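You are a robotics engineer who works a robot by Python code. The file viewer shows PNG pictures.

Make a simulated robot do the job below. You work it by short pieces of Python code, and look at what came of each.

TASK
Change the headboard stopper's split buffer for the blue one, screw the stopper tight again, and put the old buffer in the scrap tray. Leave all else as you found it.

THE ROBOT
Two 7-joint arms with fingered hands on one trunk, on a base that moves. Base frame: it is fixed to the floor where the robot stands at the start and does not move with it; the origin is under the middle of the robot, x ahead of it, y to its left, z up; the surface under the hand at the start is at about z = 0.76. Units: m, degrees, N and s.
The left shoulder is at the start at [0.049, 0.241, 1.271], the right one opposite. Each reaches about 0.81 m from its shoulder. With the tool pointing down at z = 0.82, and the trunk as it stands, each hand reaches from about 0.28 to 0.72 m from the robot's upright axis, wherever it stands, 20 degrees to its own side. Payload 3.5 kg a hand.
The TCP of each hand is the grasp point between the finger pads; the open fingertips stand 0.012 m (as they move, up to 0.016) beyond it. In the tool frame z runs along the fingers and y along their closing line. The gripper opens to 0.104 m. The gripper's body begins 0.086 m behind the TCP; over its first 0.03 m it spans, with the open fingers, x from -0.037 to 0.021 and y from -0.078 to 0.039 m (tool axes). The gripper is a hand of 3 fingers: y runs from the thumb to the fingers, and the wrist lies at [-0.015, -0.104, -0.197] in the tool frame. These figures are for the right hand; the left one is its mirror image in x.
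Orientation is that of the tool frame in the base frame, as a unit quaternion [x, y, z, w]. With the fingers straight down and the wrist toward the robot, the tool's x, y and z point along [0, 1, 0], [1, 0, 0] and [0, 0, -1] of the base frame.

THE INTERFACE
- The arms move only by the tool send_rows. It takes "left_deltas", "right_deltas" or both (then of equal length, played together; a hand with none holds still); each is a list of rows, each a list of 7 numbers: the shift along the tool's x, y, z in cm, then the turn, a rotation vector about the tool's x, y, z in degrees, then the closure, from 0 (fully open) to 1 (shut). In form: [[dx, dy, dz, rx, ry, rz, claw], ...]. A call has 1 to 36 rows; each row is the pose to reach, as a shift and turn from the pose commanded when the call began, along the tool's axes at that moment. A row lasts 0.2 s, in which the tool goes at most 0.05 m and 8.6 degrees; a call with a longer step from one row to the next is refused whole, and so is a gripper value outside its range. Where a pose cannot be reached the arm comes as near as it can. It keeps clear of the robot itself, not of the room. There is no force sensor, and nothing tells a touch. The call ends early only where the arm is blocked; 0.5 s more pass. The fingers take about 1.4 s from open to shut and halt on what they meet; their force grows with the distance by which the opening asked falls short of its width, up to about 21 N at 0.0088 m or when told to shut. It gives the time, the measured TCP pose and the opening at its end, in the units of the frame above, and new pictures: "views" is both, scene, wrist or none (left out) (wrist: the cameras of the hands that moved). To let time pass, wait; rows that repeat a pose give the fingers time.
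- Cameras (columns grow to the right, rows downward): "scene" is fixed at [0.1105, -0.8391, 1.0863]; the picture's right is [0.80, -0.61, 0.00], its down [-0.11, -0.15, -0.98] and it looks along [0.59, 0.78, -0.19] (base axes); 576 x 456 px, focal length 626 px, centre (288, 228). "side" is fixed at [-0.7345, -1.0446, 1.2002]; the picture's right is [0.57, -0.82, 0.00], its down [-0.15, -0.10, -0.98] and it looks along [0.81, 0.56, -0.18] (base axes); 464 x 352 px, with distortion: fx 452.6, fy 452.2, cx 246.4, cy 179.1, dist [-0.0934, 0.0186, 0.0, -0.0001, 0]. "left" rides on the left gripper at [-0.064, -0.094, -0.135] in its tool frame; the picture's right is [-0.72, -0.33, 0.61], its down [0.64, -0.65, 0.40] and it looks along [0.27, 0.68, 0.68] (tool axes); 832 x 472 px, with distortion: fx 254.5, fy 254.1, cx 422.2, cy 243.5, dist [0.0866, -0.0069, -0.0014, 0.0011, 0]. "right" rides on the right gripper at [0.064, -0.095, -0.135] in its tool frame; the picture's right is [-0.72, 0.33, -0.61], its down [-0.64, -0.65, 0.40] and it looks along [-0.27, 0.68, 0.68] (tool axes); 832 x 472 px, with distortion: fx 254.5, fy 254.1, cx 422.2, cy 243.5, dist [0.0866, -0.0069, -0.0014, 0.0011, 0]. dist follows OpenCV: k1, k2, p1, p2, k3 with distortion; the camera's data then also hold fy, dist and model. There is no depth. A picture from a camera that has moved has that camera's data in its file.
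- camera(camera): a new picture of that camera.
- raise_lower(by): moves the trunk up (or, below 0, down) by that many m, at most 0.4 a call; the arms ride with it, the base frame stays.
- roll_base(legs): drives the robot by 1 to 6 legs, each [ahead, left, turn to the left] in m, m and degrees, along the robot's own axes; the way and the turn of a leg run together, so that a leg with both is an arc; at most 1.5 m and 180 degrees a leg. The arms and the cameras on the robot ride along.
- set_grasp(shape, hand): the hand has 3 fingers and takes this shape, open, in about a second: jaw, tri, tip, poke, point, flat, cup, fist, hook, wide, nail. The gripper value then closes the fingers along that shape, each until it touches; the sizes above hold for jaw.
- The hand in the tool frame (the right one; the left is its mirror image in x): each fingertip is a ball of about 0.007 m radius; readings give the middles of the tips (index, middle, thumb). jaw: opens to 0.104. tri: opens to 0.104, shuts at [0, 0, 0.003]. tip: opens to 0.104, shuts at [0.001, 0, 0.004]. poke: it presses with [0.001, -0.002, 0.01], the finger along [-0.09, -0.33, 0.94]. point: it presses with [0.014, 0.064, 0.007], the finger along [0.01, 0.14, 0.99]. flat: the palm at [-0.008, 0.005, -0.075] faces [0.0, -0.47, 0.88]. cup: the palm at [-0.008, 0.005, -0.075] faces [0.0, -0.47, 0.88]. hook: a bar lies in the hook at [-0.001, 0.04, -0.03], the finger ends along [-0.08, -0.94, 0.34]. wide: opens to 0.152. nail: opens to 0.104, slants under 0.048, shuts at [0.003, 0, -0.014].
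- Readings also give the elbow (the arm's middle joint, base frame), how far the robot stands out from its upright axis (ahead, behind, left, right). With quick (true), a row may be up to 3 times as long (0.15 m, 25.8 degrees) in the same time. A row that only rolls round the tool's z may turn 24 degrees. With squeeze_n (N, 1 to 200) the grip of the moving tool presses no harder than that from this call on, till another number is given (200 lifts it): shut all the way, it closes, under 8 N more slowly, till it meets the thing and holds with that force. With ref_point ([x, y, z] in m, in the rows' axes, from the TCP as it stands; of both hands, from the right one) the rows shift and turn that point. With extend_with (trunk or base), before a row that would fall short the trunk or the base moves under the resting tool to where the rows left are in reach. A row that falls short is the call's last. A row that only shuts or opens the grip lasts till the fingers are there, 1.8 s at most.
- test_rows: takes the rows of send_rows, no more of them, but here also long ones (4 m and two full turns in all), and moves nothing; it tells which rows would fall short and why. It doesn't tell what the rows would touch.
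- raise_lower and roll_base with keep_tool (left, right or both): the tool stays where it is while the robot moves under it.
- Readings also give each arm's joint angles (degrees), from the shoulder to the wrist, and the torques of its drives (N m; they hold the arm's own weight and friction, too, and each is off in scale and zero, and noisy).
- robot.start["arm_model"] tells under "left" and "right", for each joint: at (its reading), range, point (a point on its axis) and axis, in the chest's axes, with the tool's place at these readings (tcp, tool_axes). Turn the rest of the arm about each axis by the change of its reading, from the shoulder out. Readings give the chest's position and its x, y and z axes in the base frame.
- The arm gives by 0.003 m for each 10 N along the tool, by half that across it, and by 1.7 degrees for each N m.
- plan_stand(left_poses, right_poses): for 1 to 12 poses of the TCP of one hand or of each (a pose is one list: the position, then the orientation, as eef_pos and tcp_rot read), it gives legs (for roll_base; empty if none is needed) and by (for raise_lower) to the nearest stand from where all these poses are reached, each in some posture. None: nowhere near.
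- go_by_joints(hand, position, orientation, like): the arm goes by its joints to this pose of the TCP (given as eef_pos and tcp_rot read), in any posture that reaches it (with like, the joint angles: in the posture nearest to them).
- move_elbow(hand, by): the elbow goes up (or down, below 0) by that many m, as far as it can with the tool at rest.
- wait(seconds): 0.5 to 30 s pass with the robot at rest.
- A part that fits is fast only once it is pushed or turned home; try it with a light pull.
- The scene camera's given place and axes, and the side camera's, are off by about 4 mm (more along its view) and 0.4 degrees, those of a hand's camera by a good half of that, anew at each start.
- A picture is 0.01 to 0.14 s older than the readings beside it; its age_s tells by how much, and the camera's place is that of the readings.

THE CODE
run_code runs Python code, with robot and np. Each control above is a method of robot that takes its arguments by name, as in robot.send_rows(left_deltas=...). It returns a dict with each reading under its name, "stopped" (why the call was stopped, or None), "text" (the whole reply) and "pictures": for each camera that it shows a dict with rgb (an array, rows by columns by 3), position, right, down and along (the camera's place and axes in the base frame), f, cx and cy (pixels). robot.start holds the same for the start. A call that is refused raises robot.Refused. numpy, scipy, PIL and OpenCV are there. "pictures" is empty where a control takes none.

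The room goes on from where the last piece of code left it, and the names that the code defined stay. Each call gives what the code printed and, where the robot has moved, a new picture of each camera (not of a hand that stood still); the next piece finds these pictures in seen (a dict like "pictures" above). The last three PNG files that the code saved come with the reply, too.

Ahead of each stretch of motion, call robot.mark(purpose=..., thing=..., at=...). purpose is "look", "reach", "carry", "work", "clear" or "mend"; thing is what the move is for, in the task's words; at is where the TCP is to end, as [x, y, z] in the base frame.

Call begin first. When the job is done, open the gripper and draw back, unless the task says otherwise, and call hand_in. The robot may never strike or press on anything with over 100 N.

Request:
begin()

```text
The code runs in /workdir/runs/start0.
time: 0.0
left_eef_pos: [0.5374, 0.0759, 1.1186]
left_tcp_rot: [0.707, 0.707, 0.0, 0.0]
left_grip_width: 0.1033
left_shape: jaw
left_fingertips: [[-0.0061, 0.0578, 0.0031], [0.0113, 0.0596, 0.0047], [-0.0004, -0.0595, 0.0021]]
left_joint angles: [55.2, -3.6, -25.3, 101.0, 2.8, -114.9, 26.7]
left_joint torques: [12.34, -1.58, 2.64, 4.55, -0.25, 0.59, 0.19]
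left_elbow: [0.2955, 0.2108, 1.1006]
right_eef_pos: [0.4577, -0.306, 1.0193]
right_tcp_rot: [0.707, 0.707, 0.0, 0.0]
right_grip_width: 0.1036
right_shape: jaw
right_fingertips: [[0.0059, 0.0578, 0.0029], [-0.011, 0.0592, 0.0033], [0.0, -0.0589, 0.0019]]
right_joint angles: [22.3, 28.6, 0.2, 124.9, 27.5, -101.8, 16.0]
right_joint torques: [7.24, 4.88, 2.31, 4.6, -0.01, 0.45, 0.04]
right_elbow: [0.1571, -0.3852, 1.0268]
trunk travel left (down, up): [-0.367, 0.387]
robot x, y, heading: [0.0008, 0.003, -0.0]
stands out: [0.613, 0.24, 0.297, 0.453]
chest position: [0.0287, 0.0007, 1.2736]
chest axes: [[0.9968, 0.0, -0.0802], [0.0, 1.0, 0.0], [0.0802, 0.0, 0.9968]]
at 0 s; pictures: scene, right, left, side
```

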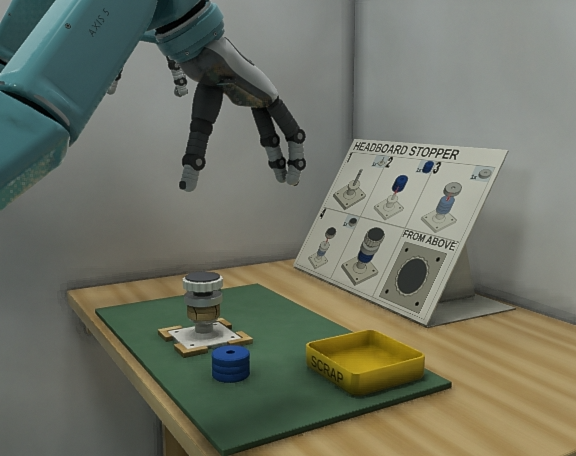

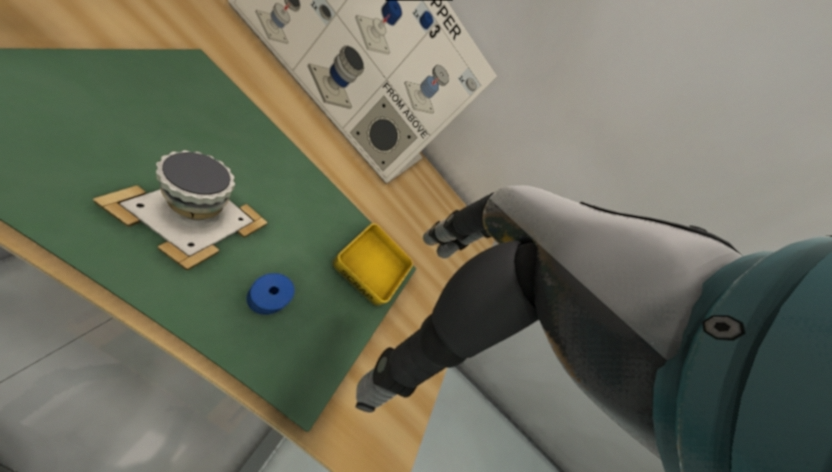

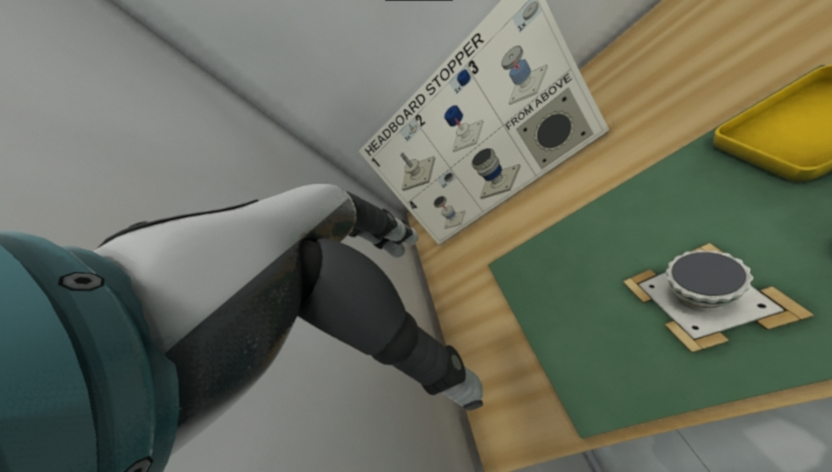

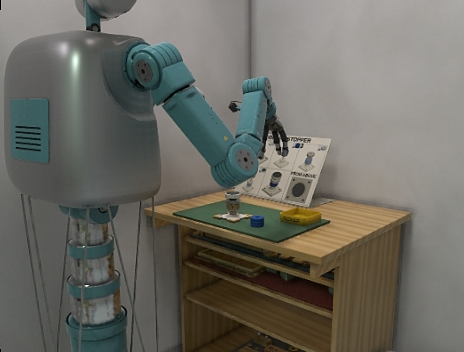

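```python
from PIL import Image
import cv2, json
print(robot.start.keys())
P=robot.start['pictures']
for k,v in P.items():
    print(k,{a:(b if a!='rgb' else b.shape) for a,b in v.items()})
def crop(img,box,s,name):
    im=Image.fromarray(img).crop(box); im=im.resize((int(im.width*s),int(im.height*s)),Image.LANCZOS); im.save(name)
crop(P['scene']['rgb'],(285,130,515,335),5,'a.png')
crop(P['scene']['rgb'],(145,255,275,395),8,'b.png')
crop(P['left']['rgb'],(350,0,620,250),4,'c.png')
print(robot.start['arm_model'])
```

```text
dict_keys(['stopped', 'text', 'time', 'left_eef_pos', 'left_tcp_rot', 'left_grip_width', 'left_shape', 'left_fingertips', 'left_joint angles', 'left_joint torques', 'left_elbow', 'right_eef_pos', 'right_tcp_rot', 'right_grip_width', 'right_shape', 'right_fingertips', 'right_joint angles', 'right_joint torques', 'right_elbow', 'trunk travel left (down, up)', 'robot x, y, heading', 'stands out', 'chest position', 'chest axes', 'pictures', 'arm_model'])
scene {'position': array([ 0.1105, -0.8391,  1.0863]), 'right': array([ 0.796 , -0.6053,  0.    ]), 'down': array([-0.1123, -0.1477, -0.9826]), 'along': array([ 0.5948,  0.7821, -0.1856]), 'f': 626.4, 'cx': 288.0, 'cy': 228.0, 'age_s': 0.036, 'rgb': (456, 576, 3)}
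right {'position': array([ 0.3633, -0.2412,  1.1543]), 'right': array([ 0.3273, -0.7184,  0.6138]), 'down': array([-0.6524, -0.6418, -0.4031]), 'along': array([ 0.6835, -0.2685, -0.6788]), 'f': 254.5, 'cx': 422.2, 'cy': 243.5, 'fy': 254.1, 'dist': array([ 0.0866, -0.0069, -0.0014,  0.0011,  0.    ]), 'model': 'radial', 'age_s': 0.033, 'rgb': (472, 832, 3)}
left {'position': array([0.4424, 0.0124, 1.2534]), 'right': array([-0.3248, -0.7183, -0.6152]), 'down': array([-0.6538,  0.6405, -0.4027]), 'along': array([ 0.6834,  0.2715, -0.6777]), 'f': 254.5, 'cx': 422.2, 'cy': 243.5, 'fy': 254.1, 'dist': array([ 0.0866, -0.0069, -0.0014,  0.0011,  0.    ]), 'model': 'radial', 'age_s': 0.024, 'rgb': (472, 832, 3)}
side {'position': array([-0.7345, -1.0446,  1.2002]), 'right': array([ 0.5702, -0.8215,  0.    ]), 'down': array([-0.149 , -0.1034, -0.9834]), 'along': array([ 0.8079,  0.5608, -0.1813]), 'f': 452.6, 'cx': 246.4, 'cy': 179.1, 'fy': 452.2, 'dist': array([-0.0934,  0.0186,  0.    , -0.0001,  0.    ]), 'model': 'radial', 'age_s': 0.05, 'rgb': (352, 464, 3)}
{'left': {'at': [55.24, -3.61, -25.34, 101.0, 2.83, -114.86, 26.66], 'range': [[-66.0, 170.0], [-23.0, 147.0], [-147.0, 147.0], [2.0, 144.0], [-164.0, 164.0], [-115.0, 115.0], [-172.0, 172.0]], 'point': [[0.02, 0.1735, 0.0], [0.02, 0.2405, 0.0], [0.0942, 0.2348, -0.0515], [0.2815, 0.2093, -0.1498], [0.3365, 0.1688, -0.0858], [0.3985, 0.0917, 0.0756], [0.435, 0.0918, 0.0345]], 'axis': [[0.0, -1.0, 0.0], [0.5701, 0.0, 0.8216], [-0.82, 0.063, 0.5689], [-0.2908, -0.902, -0.3192], [-0.3276, 0.4073, -0.8525], [-0.3348, -0.8938, -0.2984], [-0.664, -0.0009, 0.7477]], 'slides': [False, False, False, False, False, False, False], 'tcp': [0.5184, 0.0768, -0.1126], 'tool_axes': [[-0.0007, 1.0, 0.0006], [0.9968, 0.0007, 0.0803], [0.0803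, 0.0006, -0.9968]]}, 'right': {'at': [22.26, 28.58, 0.23, 124.89, 27.54, -101.77, 16.03], 'range': [[-66.0, 170.0], [-23.0, 147.0], [-147.0, 147.0], [2.0, 144.0], [-164.0, 164.0], [-115.0, 115.0], [-172.0, 172.0]], 'point': [[0.02, -0.1735, 0.0], [0.02, -0.2405, 0.0], [0.0501, -0.2838, -0.0735], [0.1469, -0.3849, -0.2342], [0.2205, -0.3721, -0.1778], [0.3281, -0.3209, -0.0307], [0.3646, -0.3209, -0.0719]], 'axis': [[0.0, -1.0, 0.0], [-0.9255, 0.0, -0.3788], [0.3326, -0.4784, -0.8127], [-0.185, -0.8781, 0.4412], [0.5682, 0.2707, 0.7771], [0.2067, -0.961, 0.1837], [0.6638, -0.0002, -0.7479]], 'slides': [False, False, False, False, False, False, False], 'tcp': [0.448, -0.3058, -0.219], 'tool_axes': [[-0.0001, 1.0, -0.0003], [0.9968, 0.0002, 0.0801], [0.0801, -0.0003, -0.9968]]}}
at 0 s; pictures: a.png, b.png, c.png
```

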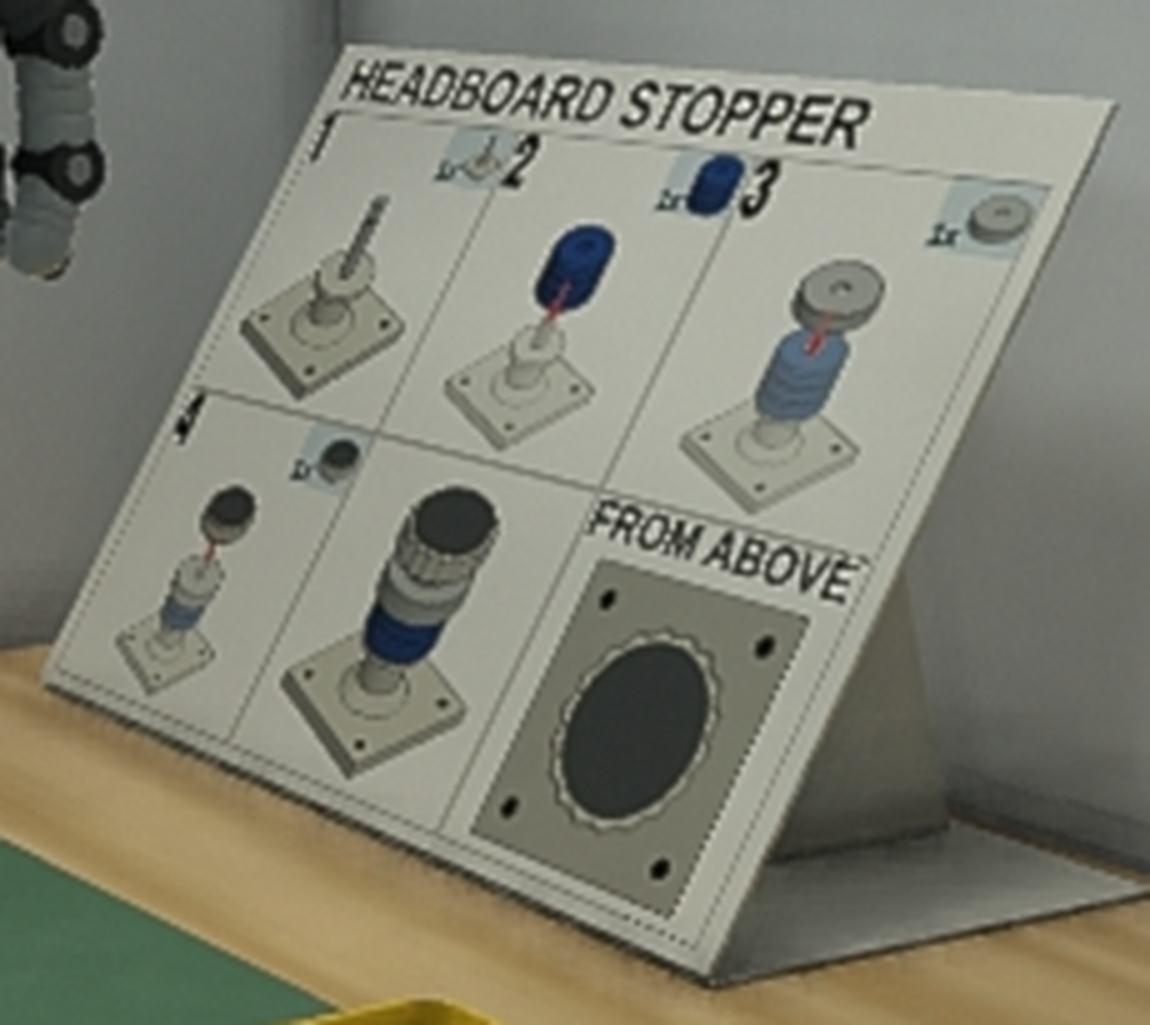

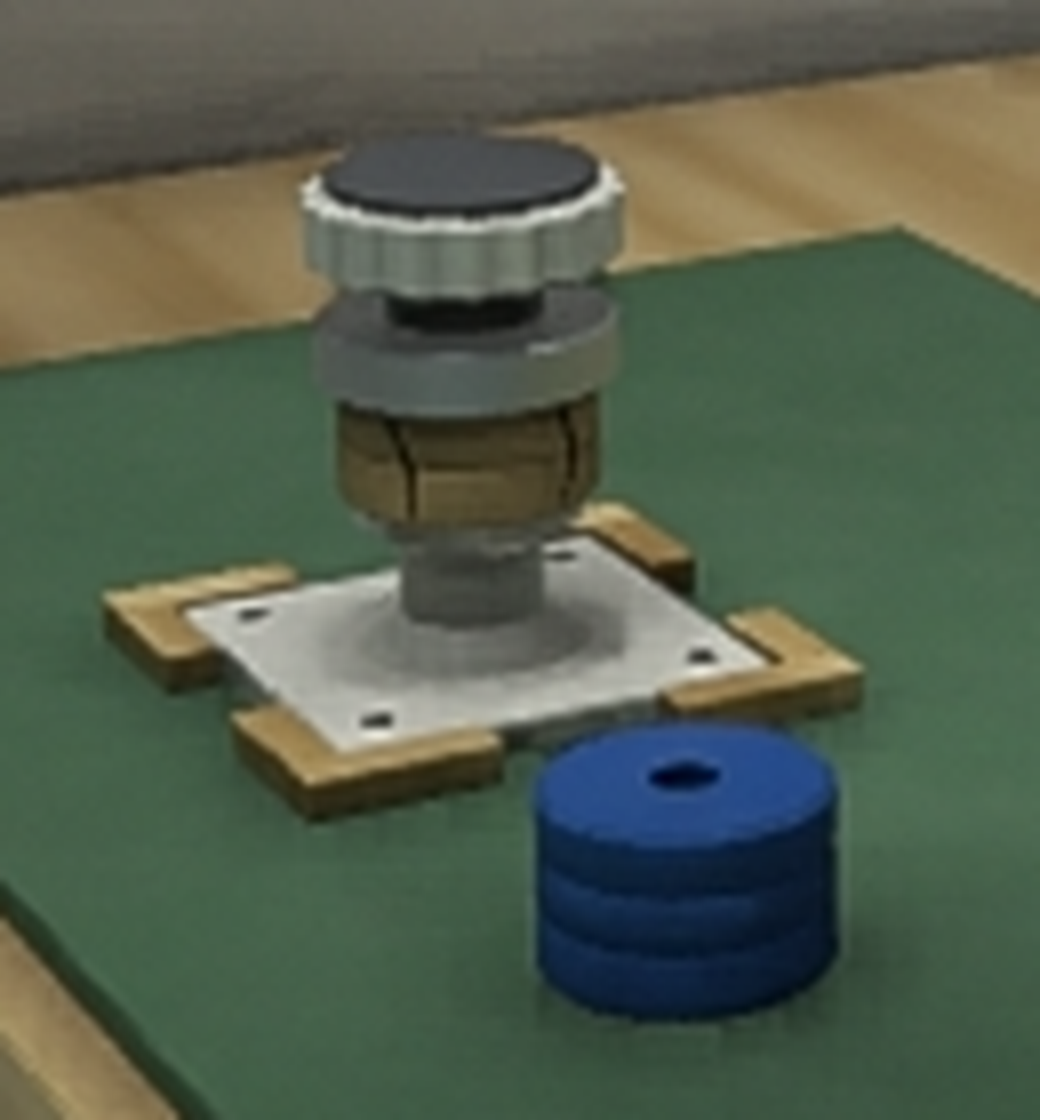

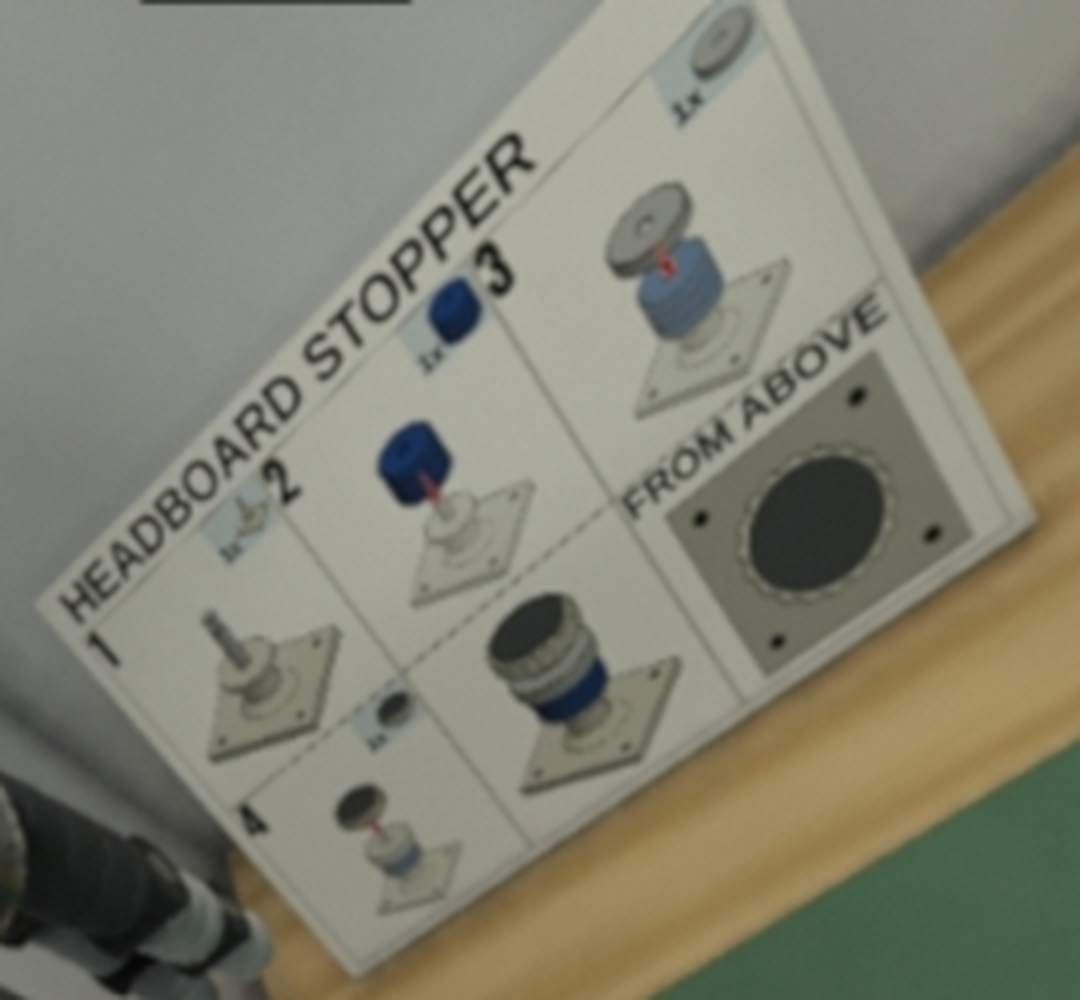

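```python
from scipy.spatial.transform import Rotation as Rot
from scipy.optimize import least_squares
from PIL import ImageDraw
def K(c): return np.array([[c['f'],0,c['cx']],[0,c.get('fy',c['f']),c['cy']],[0,0,1.]])
def D(c): return np.array(c.get('dist',np.zeros(5)),float)
def Rm(c):
    M=np.array([c['right'],c['down'],c['along']],float); U,S,Vt=np.linalg.svd(M); return U@Vt
def proj(c,X):
    X=np.atleast_2d(np.array(X,float)); Xc=(X-c['position'])@Rm(c).T
    uv,_=cv2.projectPoints(Xc,np.zeros(3),np.zeros(3),K(c),D(c)); return uv.reshape(-1,2)
def ray(c,uv):
    p=cv2.undistortPointsIter(np.array(uv,float).reshape(-1,1,2),K(c),D(c),None,None,(3,100,1e-10)).reshape(-1,2)
    d=np.c_[p,np.ones(len(p))]@Rm(c); d/=np.linalg.norm(d,axis=1)[:,None]; return d[0] if len(d)==1 else d
def onz(c,uv,z):
    d=ray(c,uv); t=(z-c['position'][2])/d[...,2]; return c['position']+d*np.array(t)[...,None]
def tri(obs):
    A=np.zeros((3,3));b=np.zeros(3)
    for c,uv in obs:
        d=ray(c,uv);M=np.eye(3)-np.outer(d,d);A+=M;b+=M@c['position']
    X=np.linalg.solve(A,b); return X,[np.round(proj(c,X)[0]-uv,1) for c,uv in obs]
def gcrop(img,box,s,name,step=10,pts=None,lines=None,gamma=1.0):
    a=(255*(img/255.)**gamma).astype(np.uint8)
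    im=Image.fromarray(a).crop(box); im=im.resize((int(im.width*s),int(im.height*s)),Image.BICUBIC)
    d=ImageDraw.Draw(im)
    f=lambda u,v:((u+.5-box[0])*s,(v+.5-box[1])*s)
    for u in range((box[0]//step+1)*step,box[2],step):
        x=f(u,0)[0]; d.line([(x,0),(x,8)],fill='red'); d.text((x+2,8),str(u),fill='red')
    for v in range((box[1]//step+1)*step,box[3],step):
        y=f(0,v)[1]; d.line([(0,y),(8,y)],fill='red'); d.text((10,y-5),str(v),fill='red')
    if pts is not None:
        for p in pts:
            x,y=f(*p); d.ellipse([x-2,y-2,x+2,y+2],fill='red')
    if lines is not None:
        for L in lines:
            d.line([f(*p) for p in L],fill=(255,0,255),width=1)
    im.save(name)
gcrop(P['right']['rgb'],(85,135,305,325),5,'a.png')
gcrop(P['left']['rgb'],(615,225,825,365),5,'b.png')
gcrop(P['scene']['rgb'],(145,255,275,395),8,'c.png')
```

```text
at 0 s; pictures: a.png, b.png, c.png
```

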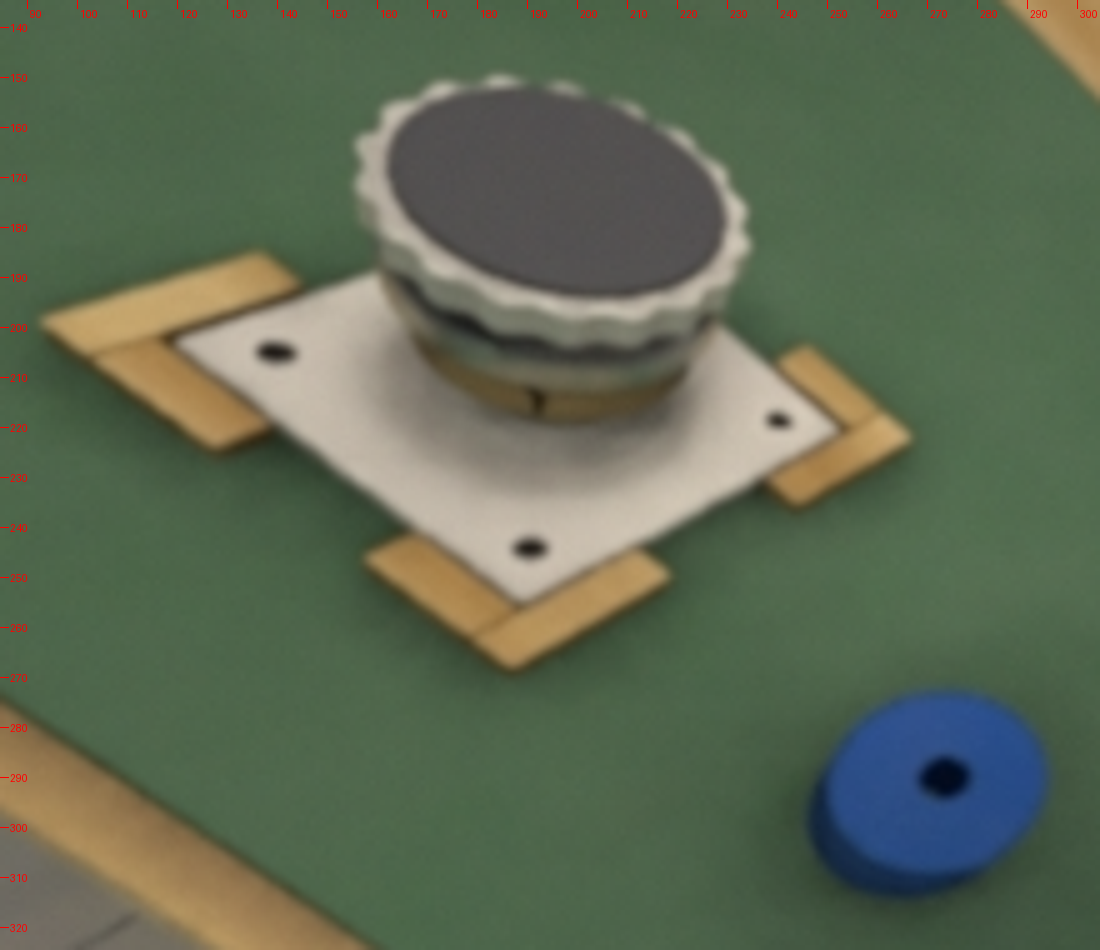

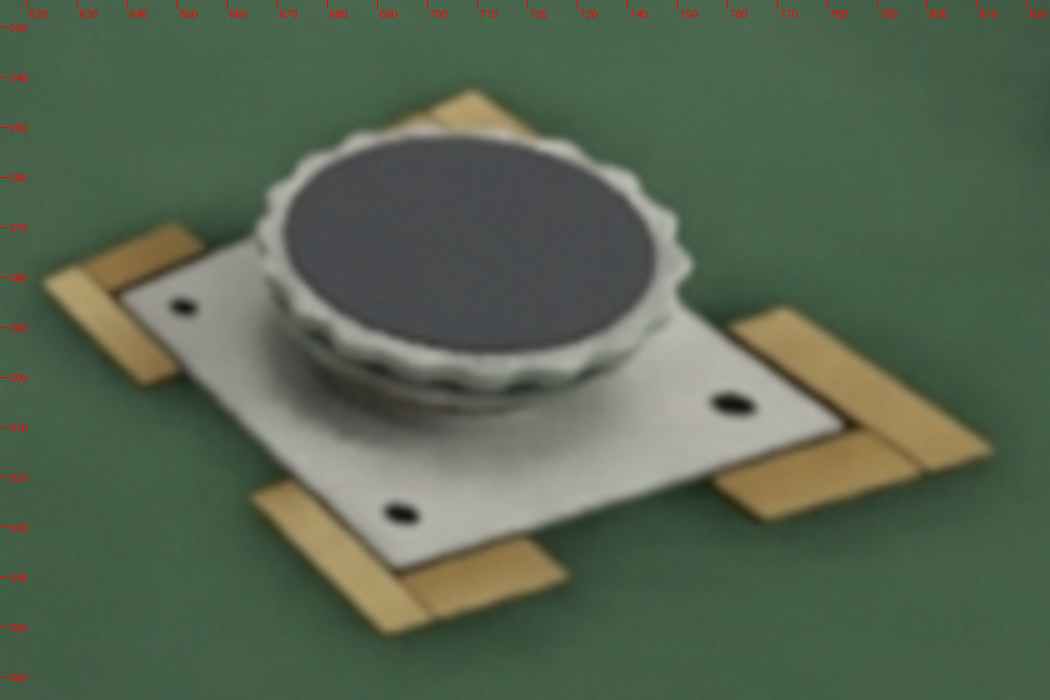

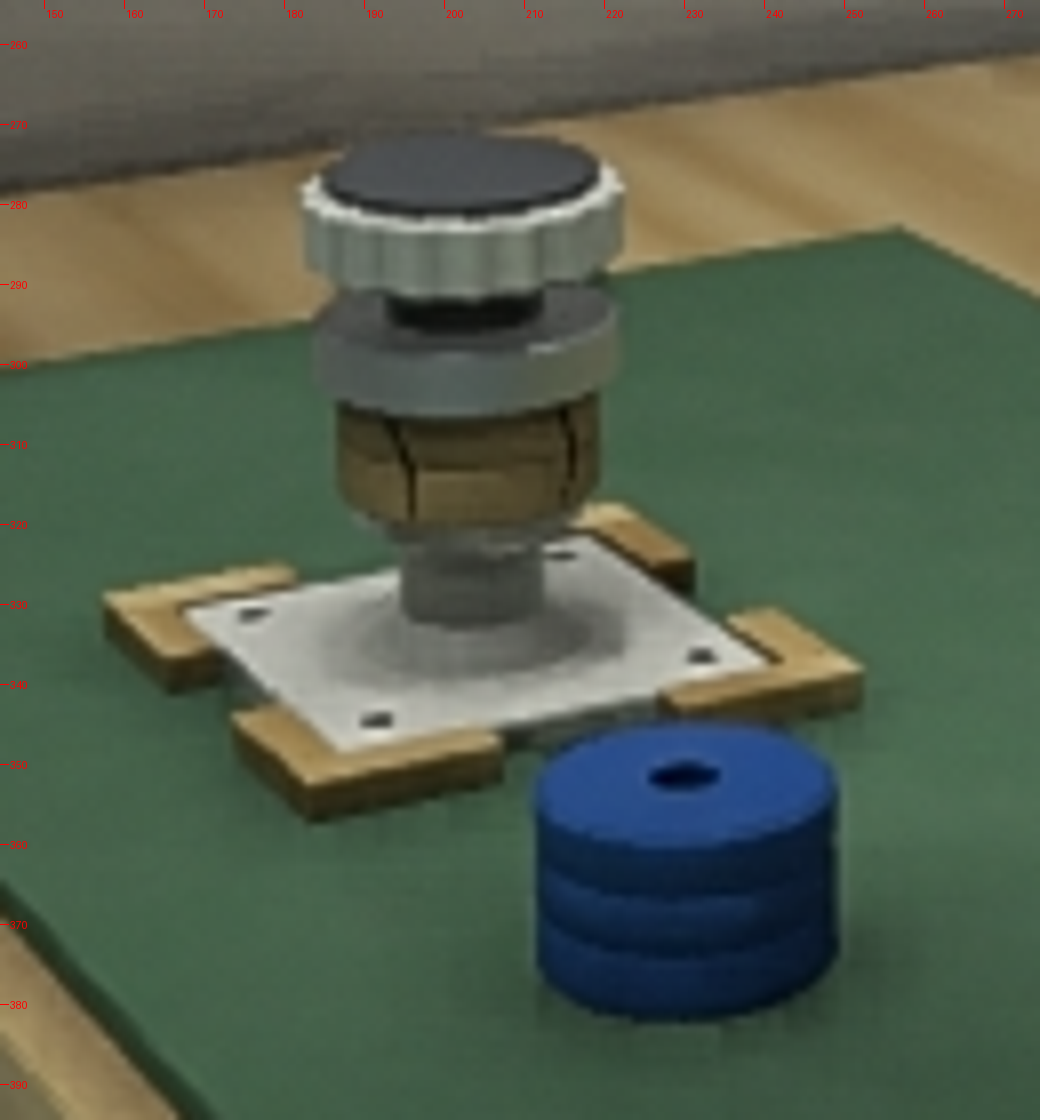

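```python
np.set_printoptions(precision=4,suppress=True,linewidth=160)
S,Rr,Ll,Sd=P['scene'],P['right'],P['left'],P['side']
def blob(img,uv,r=5):
    u,v=int(round(uv[0])),int(round(uv[1]))
    g=img[v-r:v+r+1,u-r:u+r+1].astype(float).mean(2)
    bg=np.percentile(g,65); w=np.clip(bg-g-0.25*(bg-g.min()),0,None)
    yy,xx=np.mgrid[-r:r+1,-r:r+1]
    return np.array([u+(w*xx).sum()/w.sum(),v+(w*yy).sum()/w.sum()])
H={'A':[(S,(176,331)),(Rr,(139.7,205)),(Ll,(694.8,327.2))],
'B':[(S,(191.5,344.5)),(Rr,(190.5,244.2)),(Ll,(761.2,305.3))],
'C':[(S,(232,336.3)),(Rr,(240.2,218.6))],
'D':[(S,(214.7,323.8)),(Ll,(651.2,285.8))],
'bluetop':[(S,(230,351.3)),(Rr,(273.4,290))],
'headtop':[(S,(202.3,276)),(Rr,(195.5,172.5)),(Ll,(708.5,273))]}
for k,o in H.items():
    print(k,*tri(o))
    if len(o)==3: print('   RL',*tri(o[1:]))
```

```text
A [ 0.4966 -0.0706  0.7767] [array([0.7, 0.9]), array([-1.4, -2.3]), array([2.5, 0.5])]
   RL [ 0.4982 -0.0703  0.7699] [array([ 0.7, -0.2]), array([0.3, 0.5])]
B [ 0.4891 -0.1302  0.7769] [array([0.9, 0.8]), array([-1.3, -1.9]), array([3.3, 0.5])]
   RL [ 0.4908 -0.1308  0.7698] [array([ 0.6, -0.2]), array([0.4, 0.5])]
C [ 0.5456 -0.1403  0.78  ] [array([ 0.3, -0.1]), array([-0.4,  0.1])]
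D [ 0.5566 -0.076   0.7778] [array([ 0.5, -0.2]), array([0.3, 0.6])]
bluetop [ 0.4848 -0.2328  0.8024] [array([ 0.3, -0.1]), array([-0.3,  0.2])]
headtop [ 0.5214 -0.1043  0.8607] [array([0.1, 0.7]), array([ 0.4, -1.7]), array([1.9, 0.5])]
   RL [ 0.5223 -0.1043  0.8575] [array([ 1.2, -0.3]), array([0.5, 0.9])]
at 0 s; pictures: none, as the robot has not moved
```

```python
AM=robot.start['arm_model']
def fk(hand,q,chest):
    m=AM[hand]; p=np.array(m['tcp'],float); R=np.array(m['tool_axes'],float).T
    el=np.array(m['point'][3],float)
    for i in range(6,-1,-1):
        a=np.array(m['axis'][i],float);a/=np.linalg.norm(a);o=np.array(m['point'][i])
        Q=Rot.from_rotvec(a*np.radians(q[i]-m['at'][i])).as_matrix()
        p=o+Q@(p-o);R=Q@R
        if i<3: el=o+Q@(el-o)
    cp,cR=chest
    return cp+cR@p,cR@R,cp+cR@el
chest0=(np.array(robot.start['chest position']),np.array(robot.start['chest axes']).T)
R0=np.array([[0,1,0],[1,0,0],[0,0,-1.]]).T
def Ryaw(a): return Rot.from_euler('z',a,degrees=True).as_matrix()@R0
def ik(hand,p,R,q0,chest):
    rg=np.array(AM[hand]['range'])
    def f(q):
        pp,RR,_=fk(hand,q,chest)
        return np.r_[(pp-p)*1000,np.degrees(Rot.from_matrix(RR@R.T).as_rotvec())*3,(q-q0)*0.01]
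    s=least_squares(f,np.clip(q0,rg[:,0]+1.1,rg[:,1]-1.1),bounds=(rg[:,0]+1,rg[:,1]-1))
    return s.x,np.linalg.norm(s.fun[:6])
print(fk('right',robot.start['right_joint angles'],chest0))
for hand in ['right','left']:
  for sg in (1,-1):
    q=np.array(robot.start[hand+'_joint angles'],float)
    for a in range(0,181,20):
        q,e=ik(hand,np.array([0.521,-0.104,0.85]),Ryaw(sg*a),q,chest0)
        print(hand,sg*a,q.round(0),round(e,1),fk(hand,q,chest0)[2].round(2))
        if e>5:break
```

```text
(array([ 0.4578, -0.3052,  1.0196]), array([[-0.0004,  1.    ,  0.0002],
       [ 1.    ,  0.0004, -0.0017],
       [-0.0017,  0.0002, -1.    ]]), array([ 0.1565, -0.3843,  1.0285]))
right 0 [ 24.   4. -28.  91.  -5. -74.  29.] 0.0 [ 0.17 -0.25  1.  ]
right 20 [ 27.  11. -29.  91.  14. -68.  10.] 0.0 [ 0.18 -0.28  1.  ]
right 40 [ 31.  15. -31.  86.  33. -65. -12.] 0.0 [ 0.2  -0.31  1.02]
right 60 [ 36.  16. -31.  77.  50. -68. -38.] 0.0 [ 0.22 -0.31  1.03]
right 80 [ 43.  14. -32.  65.  62. -75. -62.] 0.0 [ 0.25 -0.3   1.06]
right 100 [ 52.   9. -34.  47.  67. -83. -86.] 0.0 [ 0.29 -0.27  1.09]
right 120 [  67.   -2.  -36.   11.   66.  -88. -117.] 1.4 [ 0.33 -0.21  1.16]
right 140 [  68.   -4.  -38.   11.   61.  -93. -132.] 17.0 [ 0.33 -0.2   1.16]
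right 0 [ 24.   4. -28.  91.  -5. -74.  29.] 0.0 [ 0.17 -0.25  1.  ]
right -20 [ 24.  -3. -27.  87. -21. -81.  47.] 0.0 [ 0.17 -0.21  1.  ]
right -40 [ 27. -10. -26.  79. -32. -88.  64.] 0.0 [ 0.19 -0.18  1.01]
right -60 [ 33. -16. -23.  68. -39. -96.  82.] 0.0 [ 0.21 -0.15  1.03]
right -80 [  41.  -21.  -17.   52.  -42. -101.  101.] 0.0 [ 0.24 -0.13  1.06]
right -100 [  57.  -22.  -15.   25.  -31. -103.  126.] 0.0 [ 0.28 -0.12  1.12]
right -120 [  65.  -22.  -11.   11.  -22. -101.  145.] 13.9 [ 0.3  -0.12  1.16]
left 0 [ 41. -20. -46.  54. -16. -69.  53.] 0.0 [0.23 0.12 1.06]
left 20 [ 60. -22. -83.  39.  16. -76.  92.] 0.1 [0.27 0.1  1.12]
left 40 [ 64. -22. -90.  39.  26. -82. 111.] 21.5 [0.28 0.1  1.13]
left 0 [ 41. -20. -46.  54. -16. -69.  53.] 0.0 [0.23 0.12 1.06]
left -20 [ 41. -14. -48.  60.  -1. -62.  32.] 0.0 [0.23 0.15 1.05]
left -40 [ 44. -10. -49.  59.  18. -57.   8.] 0.0 [0.25 0.17 1.06]
left -60 [ 48. -10. -47.  52.  38. -55. -22.] 0.0 [0.27 0.17 1.07]
left -80 [ 56. -15. -41.  33.  53. -59. -56.] 0.0 [0.29 0.15 1.11]
left -100 [ 65. -21. -40.  11.  66. -61. -86.] 14.3 [0.3  0.12 1.16]
at 0 s; pictures: none, as the robot has not moved
```

```python
gcrop(S['rgb'],(290,315,470,415),6,'a.png')
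gcrop(Rr['rgb'],(280,205,430,440),4,'b.png')
gcrop(Sd['rgb'],(160,175,340,255),6,'c.png')
```

```text
at 0 s; pictures: a.png, b.png, c.png
```

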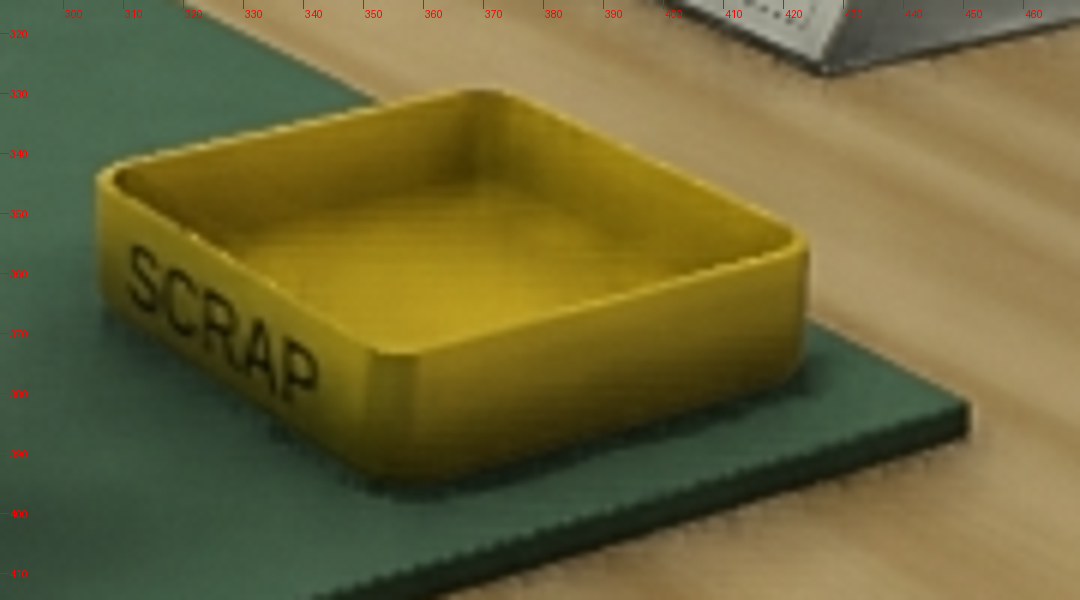

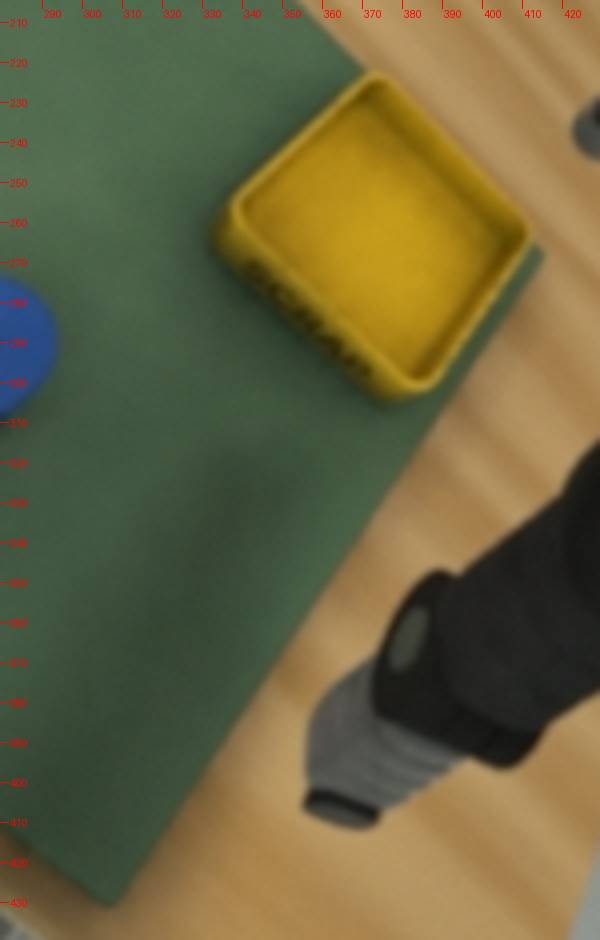

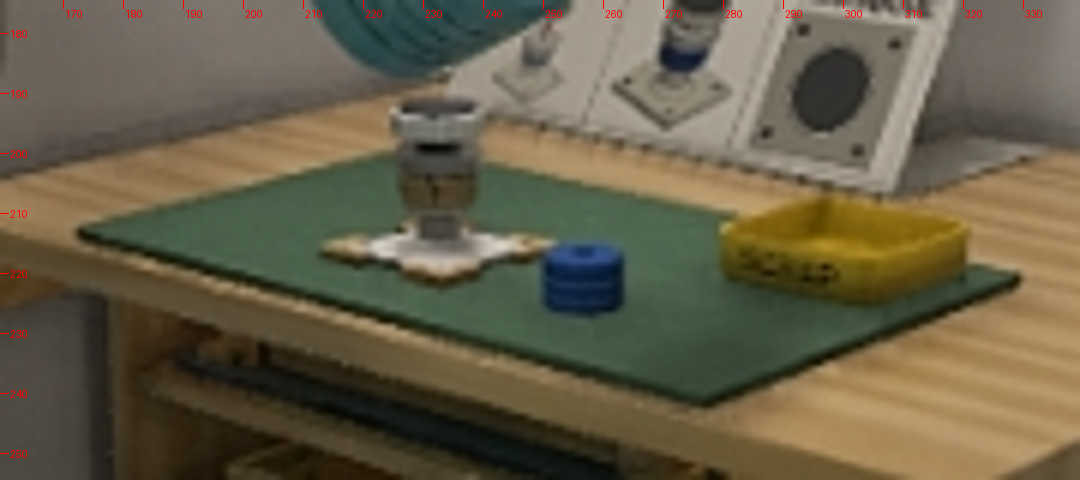

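```python
def tiles(items,name,r=12,s=10,cols=5,gamma=0.8):
    W=2*r*s; rows=(len(items)+cols-1)//cols
    out=Image.new('RGB',(W*cols,W*rows))
    for i,(lab,img,uv) in enumerate(items):
        u,v=int(round(uv[0])),int(round(uv[1]))
        a=(255*(img/255.)**gamma).astype(np.uint8)
        im=Image.fromarray(a).crop((u-r,v-r,u+r,v+r)).resize((W,W),Image.BICUBIC)
        d=ImageDraw.Draw(im); x=(uv[0]+.5-(u-r))*s;y=(uv[1]+.5-(v-r))*s
        d.ellipse([x-2,y-2,x+2,y+2],fill='red'); d.text((2,2),f"{lab} {uv[0]:.1f},{uv[1]:.1f}",fill='red')
        d.rectangle([0,0,W-1,W-1],outline='white')
        out.paste(im,((i%cols)*W,(i//cols)*W))
    out.save(name)
cams={'S':S,'R':Rr,'L':Ll,'D':Sd}
OB={'m1':{'S':(95,309),'L':(582,437),'D':(172.3,212.5)},
'm2':{'S':(257,282.7),'L':(488.5,265),'R':(201,49)},
'm3':{'S':(451,381.3),'R':(415.7,267.7),'D':(329.5,219.8)},
'm4':{'S':(221.5,450),'R':(307.5,431),'D':(277.3,241)},
'c_tl':{'S':(354,139),'L':(358.5,151)},
'c_bl':{'S':(293.5,266.5),'L':(439,244)},
'c_br':{'S':(426,325),'L':(609,130),'R':(386,182),'D':(307,206.3)},
'c_tr':{'S':(508,149.5),'R':(496.5,76),'D':(332,136)}}
tiles([(k+c,cams[c]['rgb'],uv) for k,o in OB.items() for c,uv in o.items()],'a.png')
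```

```text
at 0 s; pictures: a.png
```

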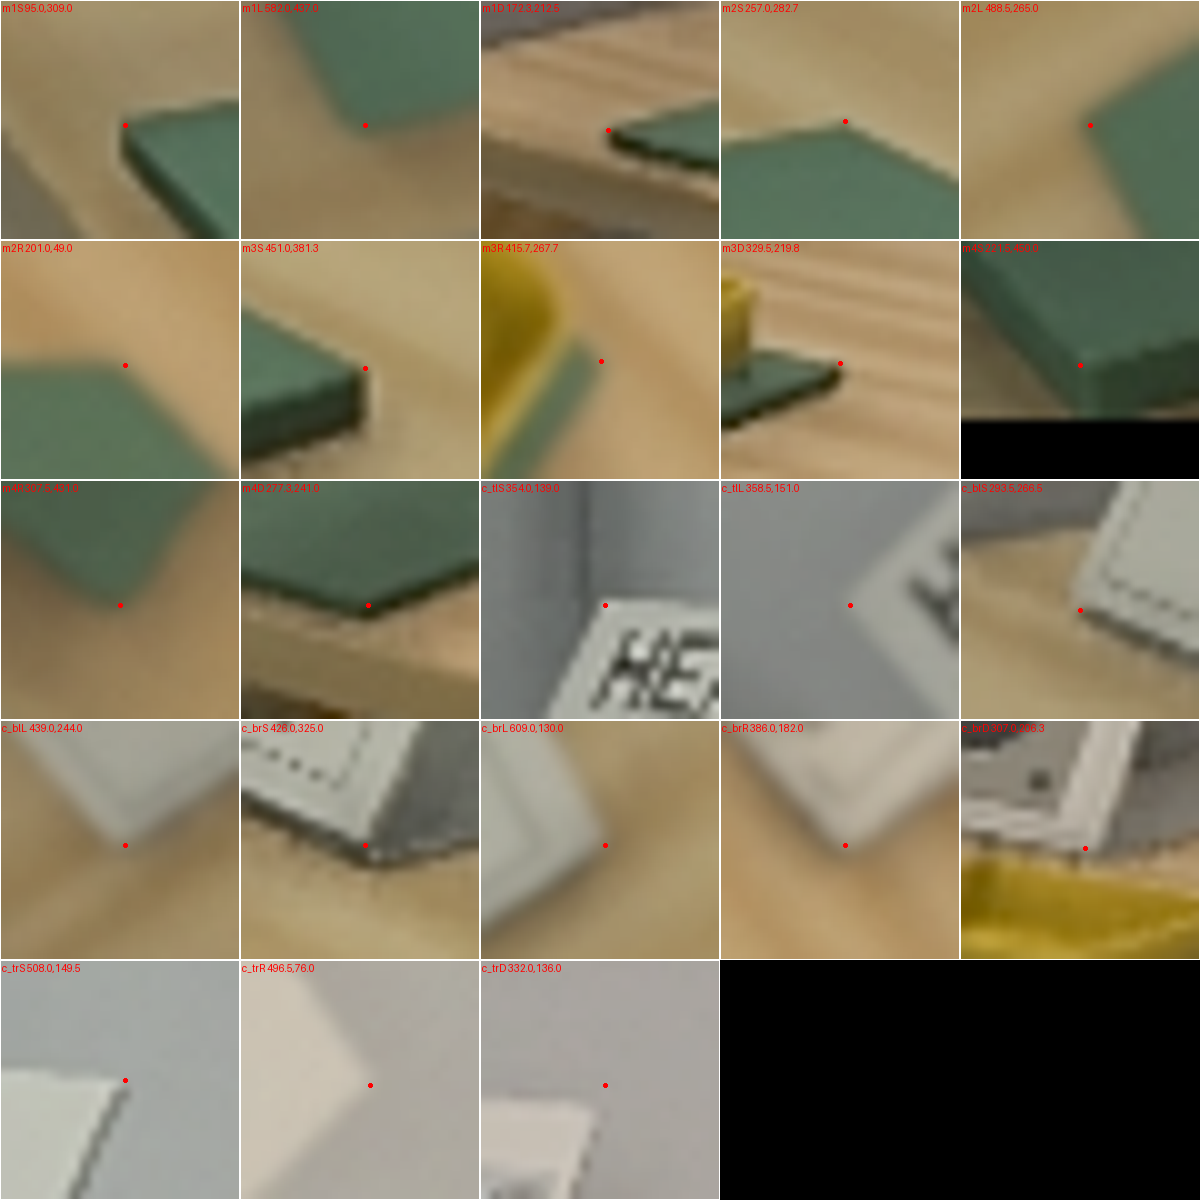

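```python
OB={'m1':{'S':(94.7,308.6),'L':(581,438.5),'D':(172.3,212.5)},
'm2':{'S':(257,283),'L':(487.5,264.7),'R':(200.5,48.7)},
'm3':{'S':(451,381.3),'R':(416,267.7),'D':(329.8,219.8)},
'm4':{'S':(222,450),'R':(307.3,431.8),'D':(277.3,241)},
'c_tl':{'S':(353.7,138.4),'L':(358.2,151)},
'c_bl':{'S':(292.5,265.7),'L':(438.6,244.5)},
'c_br':{'S':(425.8,324.2),'L':(609.4,129.5),'R':(386,182.5),'D':(307.7,206.6)},
'c_tr':{'S':(508,149.5),'R':(496.8,75.8),'D':(331.2,137.8)}}
nm={id(S):'S',id(Rr):'R',id(Ll):'L'}
for k in 'ABCD': OB[k]={nm[id(c)]:tuple(blob(c['rgb'],uv,3 if c is S else 5)) for c,uv in H[k]}
OB['bluetop']={'S':(230,351.3),'R':(273.4,290),'D':(256.6,216.4)}
def adj(c,x):
    # x: shift in camera axes (m), rotation vector in camera axes (rad)
    d=dict(c); M=Rm(c); d['position']=c['position']+x[:3]@M
    M2=Rot.from_rotvec(x[3:]).as_matrix().T@M
    d['right'],d['down'],d['along']=M2; return d
names=list(OB); X0=np.array([tri([(cams[c],uv) for c,uv in OB[k].items()])[0] for k in names])
sig={'S':(0.004,0.4),'D':(0.004,0.4),'R':(0.0022,0.25),'L':(0.0022,0.25)}
def res(x):
    r=[];cc={}
    for i,c in enumerate('SDRL'):
        xx=x[6*i:6*i+6]; cc[c]=adj(cams[c],xx); r+=list(xx[:3]/sig[c][0])+list(np.degrees(xx[3:])/sig[c][1])
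    X=x[24:].reshape(-1,3)
    for k,p in zip(names,X):
        for c,uv in OB[k].items(): r+=list((proj(cc[c],p)[0]-uv)/(0.25 if len(k)==1 else 0.5))
    g=lambda ks:np.array([X[names.index(k),2] for k in ks])
    for ks in (['m1','m2','m3','m4'],list('ABCD'),['c_bl','c_br'],['c_tl','c_tr']):
        z=g(ks); r+=list((z-z.mean())/0.0002)
    return np.array(r)
s=least_squares(res,np.r_[np.zeros(24),X0.ravel()],x_scale=0.001)
CAL={c:s.x[6*i:6*i+6] for i,c in enumerate('SDRL')}
for c in CAL: print(c,CAL[c][:3]*1000,np.degrees(CAL[c][3:]))
PT=dict(zip(names,s.x[24:].reshape(-1,3)))
for k in names: print(k,PT[k],{c:(proj(adj(cams[c],CAL[c]),PT[k])[0]-uv).round(1) for c,uv in OB[k].items()})
print(np.mean([PT[k] for k in 'ABCD'],0))
def tips(r,hand='right'):
    R=Rot.from_quat(r[hand+'_tcp_rot']).as_matrix(); return np.array(r[hand+'_eef_pos'])+np.array(r[hand+'_fingertips'])@R.T
S1=adj(S,CAL['S'])
gcrop(S['rgb'],(165,140,315,205),7,'a.png',pts=proj(S1,tips(robot.start)),gamma=0.7)
gcrop(Rr['rgb'],(340,200,500,425),4,'b.png',pts=proj(adj(Rr,CAL['R']),tips(robot.start)),gamma=0.7)
```

```text
S [ 0.7131  1.1787 -4.7074] [-0.0809  0.0291 -0.0482]
D [-0.4613 -1.2589  1.3688] [-0.201  -0.2351  0.1765]
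R [-0.3597 -2.2202 -0.096 ] [-0.164  -0.1331  0.0239]
L [ 1.4393  0.4357 -0.1597] [-0.0835  0.1025 -0.0142]
m1 [0.4494 0.1257 0.7664] {'S': array([-0.5, -0.2]), 'L': array([ 0.1, -0.4]), 'D': array([-0.2,  0. ])}
m2 [0.7469 0.0908 0.7664] {'S': array([ 0.1, -0.1]), 'L': array([-0.3, -0.2]), 'R': array([-0.3,  0.4])}
m3 [ 0.6875 -0.4042  0.7664] {'S': array([0.2, 0.2]), 'R': array([-0.2, -0.1]), 'D': array([-0.3,  0.1])}
m4 [ 0.3895 -0.3699  0.7663] {'S': array([-0.2,  0. ]), 'R': array([ 0.2, -0. ]), 'D': array([ 0. , -0.5])}
c_tl [1.0341 0.1424 1.0244] {'S': array([-0. , -0.1]), 'L': array([ 0., -0.])}
c_bl [0.8874 0.1649 0.7644] {'S': array([-0.1, -0.6]), 'L': array([ 0.2, -0.1])}
c_br [ 0.8237 -0.2486  0.7644] {'S': array([-0.1,  0.4]), 'L': array([-0.3,  0.1]), 'R': array([0.2, 0.3]), 'D': array([ 0.2, -0.1])}
c_tr [ 0.971  -0.2728  1.0244] {'S': array([ 0. , -0.1]), 'R': array([-0., -0.]), 'D': array([-0. ,  0.3])}
A [ 0.496  -0.0705  0.7758] {'S': array([-0.1,  0.7]), 'R': array([-0. , -0.2]), 'L': array([ 0. , -0.1])}
B [ 0.4888 -0.1302  0.7753] {'S': array([ 0. , -0.6]), 'R': array([-0.,  0.]), 'L': array([ 0.1, -0. ])}
C [ 0.5485 -0.1376  0.7755] {'S': array([-0.2, -0.3]), 'R': array([0.1, 0.1])}
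D [ 0.5552 -0.0772  0.7758] {'S': array([0.3, 0.4]), 'L': array([-0.1,  0.3])}
bluetop [ 0.4867 -0.2309  0.7978] {'S': array([ 0.2, -0.1]), 'R': array([-0.2,  0.1]), 'D': array([0.2, 0.1])}
[ 0.5221 -0.1039  0.7756]
at 0 s; pictures: a.png, b.png
```

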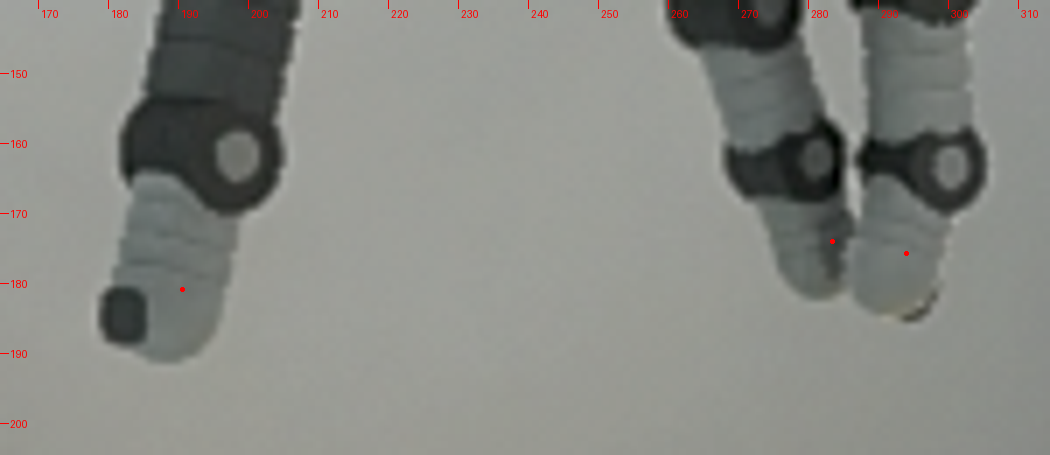

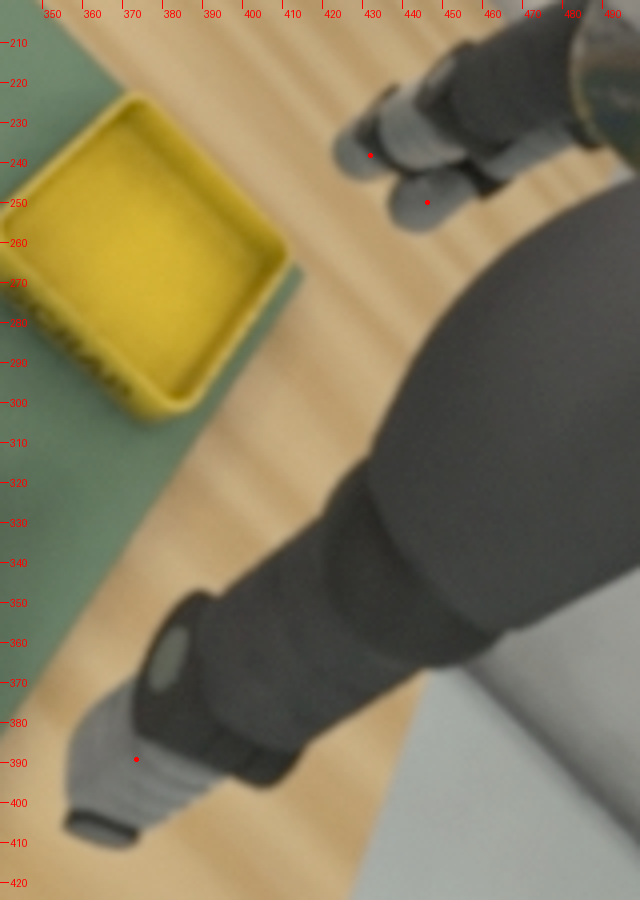

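```python
def circ(x,y,z,r,n=90,a0=0,a1=360):
    t=np.radians(np.linspace(a0,a1,n)); return np.c_[x+r*np.cos(t),y+r*np.sin(t),np.full(n,z)]
AX=np.array([0.5221,-0.1039])
def prof(c,uv,ax):
    # near-side point at the picture's pixel for given radius -> heights
    pass
vd=AX-S1['position'][:2]; vd/=np.linalg.norm(vd)
def znear(c,v,r,ax=AX):
    d=ax-c['position'][:2]; d/=np.linalg.norm(d); p=ax-d*r
    zs=np.linspace(0.74,0.95,2101); vs=proj(c,np.c_[np.full(len(zs),p[0]),np.full(len(zs),p[1]),zs])[:,1]
    return zs[np.argmin(abs(vs-v))]
for lab,v,r in [('felt top',281,.0235),('head rim top',282.5,.027),('head rim bot',291.7,.027),('hub bot',296,.0135),('washer top',298.3,.026),('washer bot',306.5,.026),('buffer bot',321.5,.0225),('seat bot',323.5,.018)]:
    print(lab,znear(S1,v,r))
BL=PT['bluetop'][:2]
print('blue',znear(S1,360.5,.0225,BL),znear(S1,382,.0225,BL))
st=[(.8605,.0235),(.8585,.0275),(.846,.0275),(.8345,.0135),(.8355,.026),(.824,.026),(.8015,.0225)]
L=lambda c:[proj(c,circ(*AX,z,r)) for z,r in st]+[proj(c,circ(*BL,z,.0225)) for z in (.7975,.7665)]
gcrop(S['rgb'],(165,260,260,390),9,'a.png',lines=L(S1),gamma=0.7)
gcrop(Rr['rgb'],(140,135,305,325),6,'b.png',lines=L(adj(Rr,CAL['R'])),gamma=0.7)
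gcrop(S['rgb'],(175,265,230,335),16,'c.png',gamma=0.6,step=5)
```

```text
felt top 0.8579
head rim top 0.8568
head rim bot 0.844
hub bot 0.8339
washer top 0.8344
washer bot 0.8229
buffer bot 0.8004
seat bot 0.7959999999999999
blue 0.7953 0.7683
at 0 s; pictures: a.png, b.png, c.png
```

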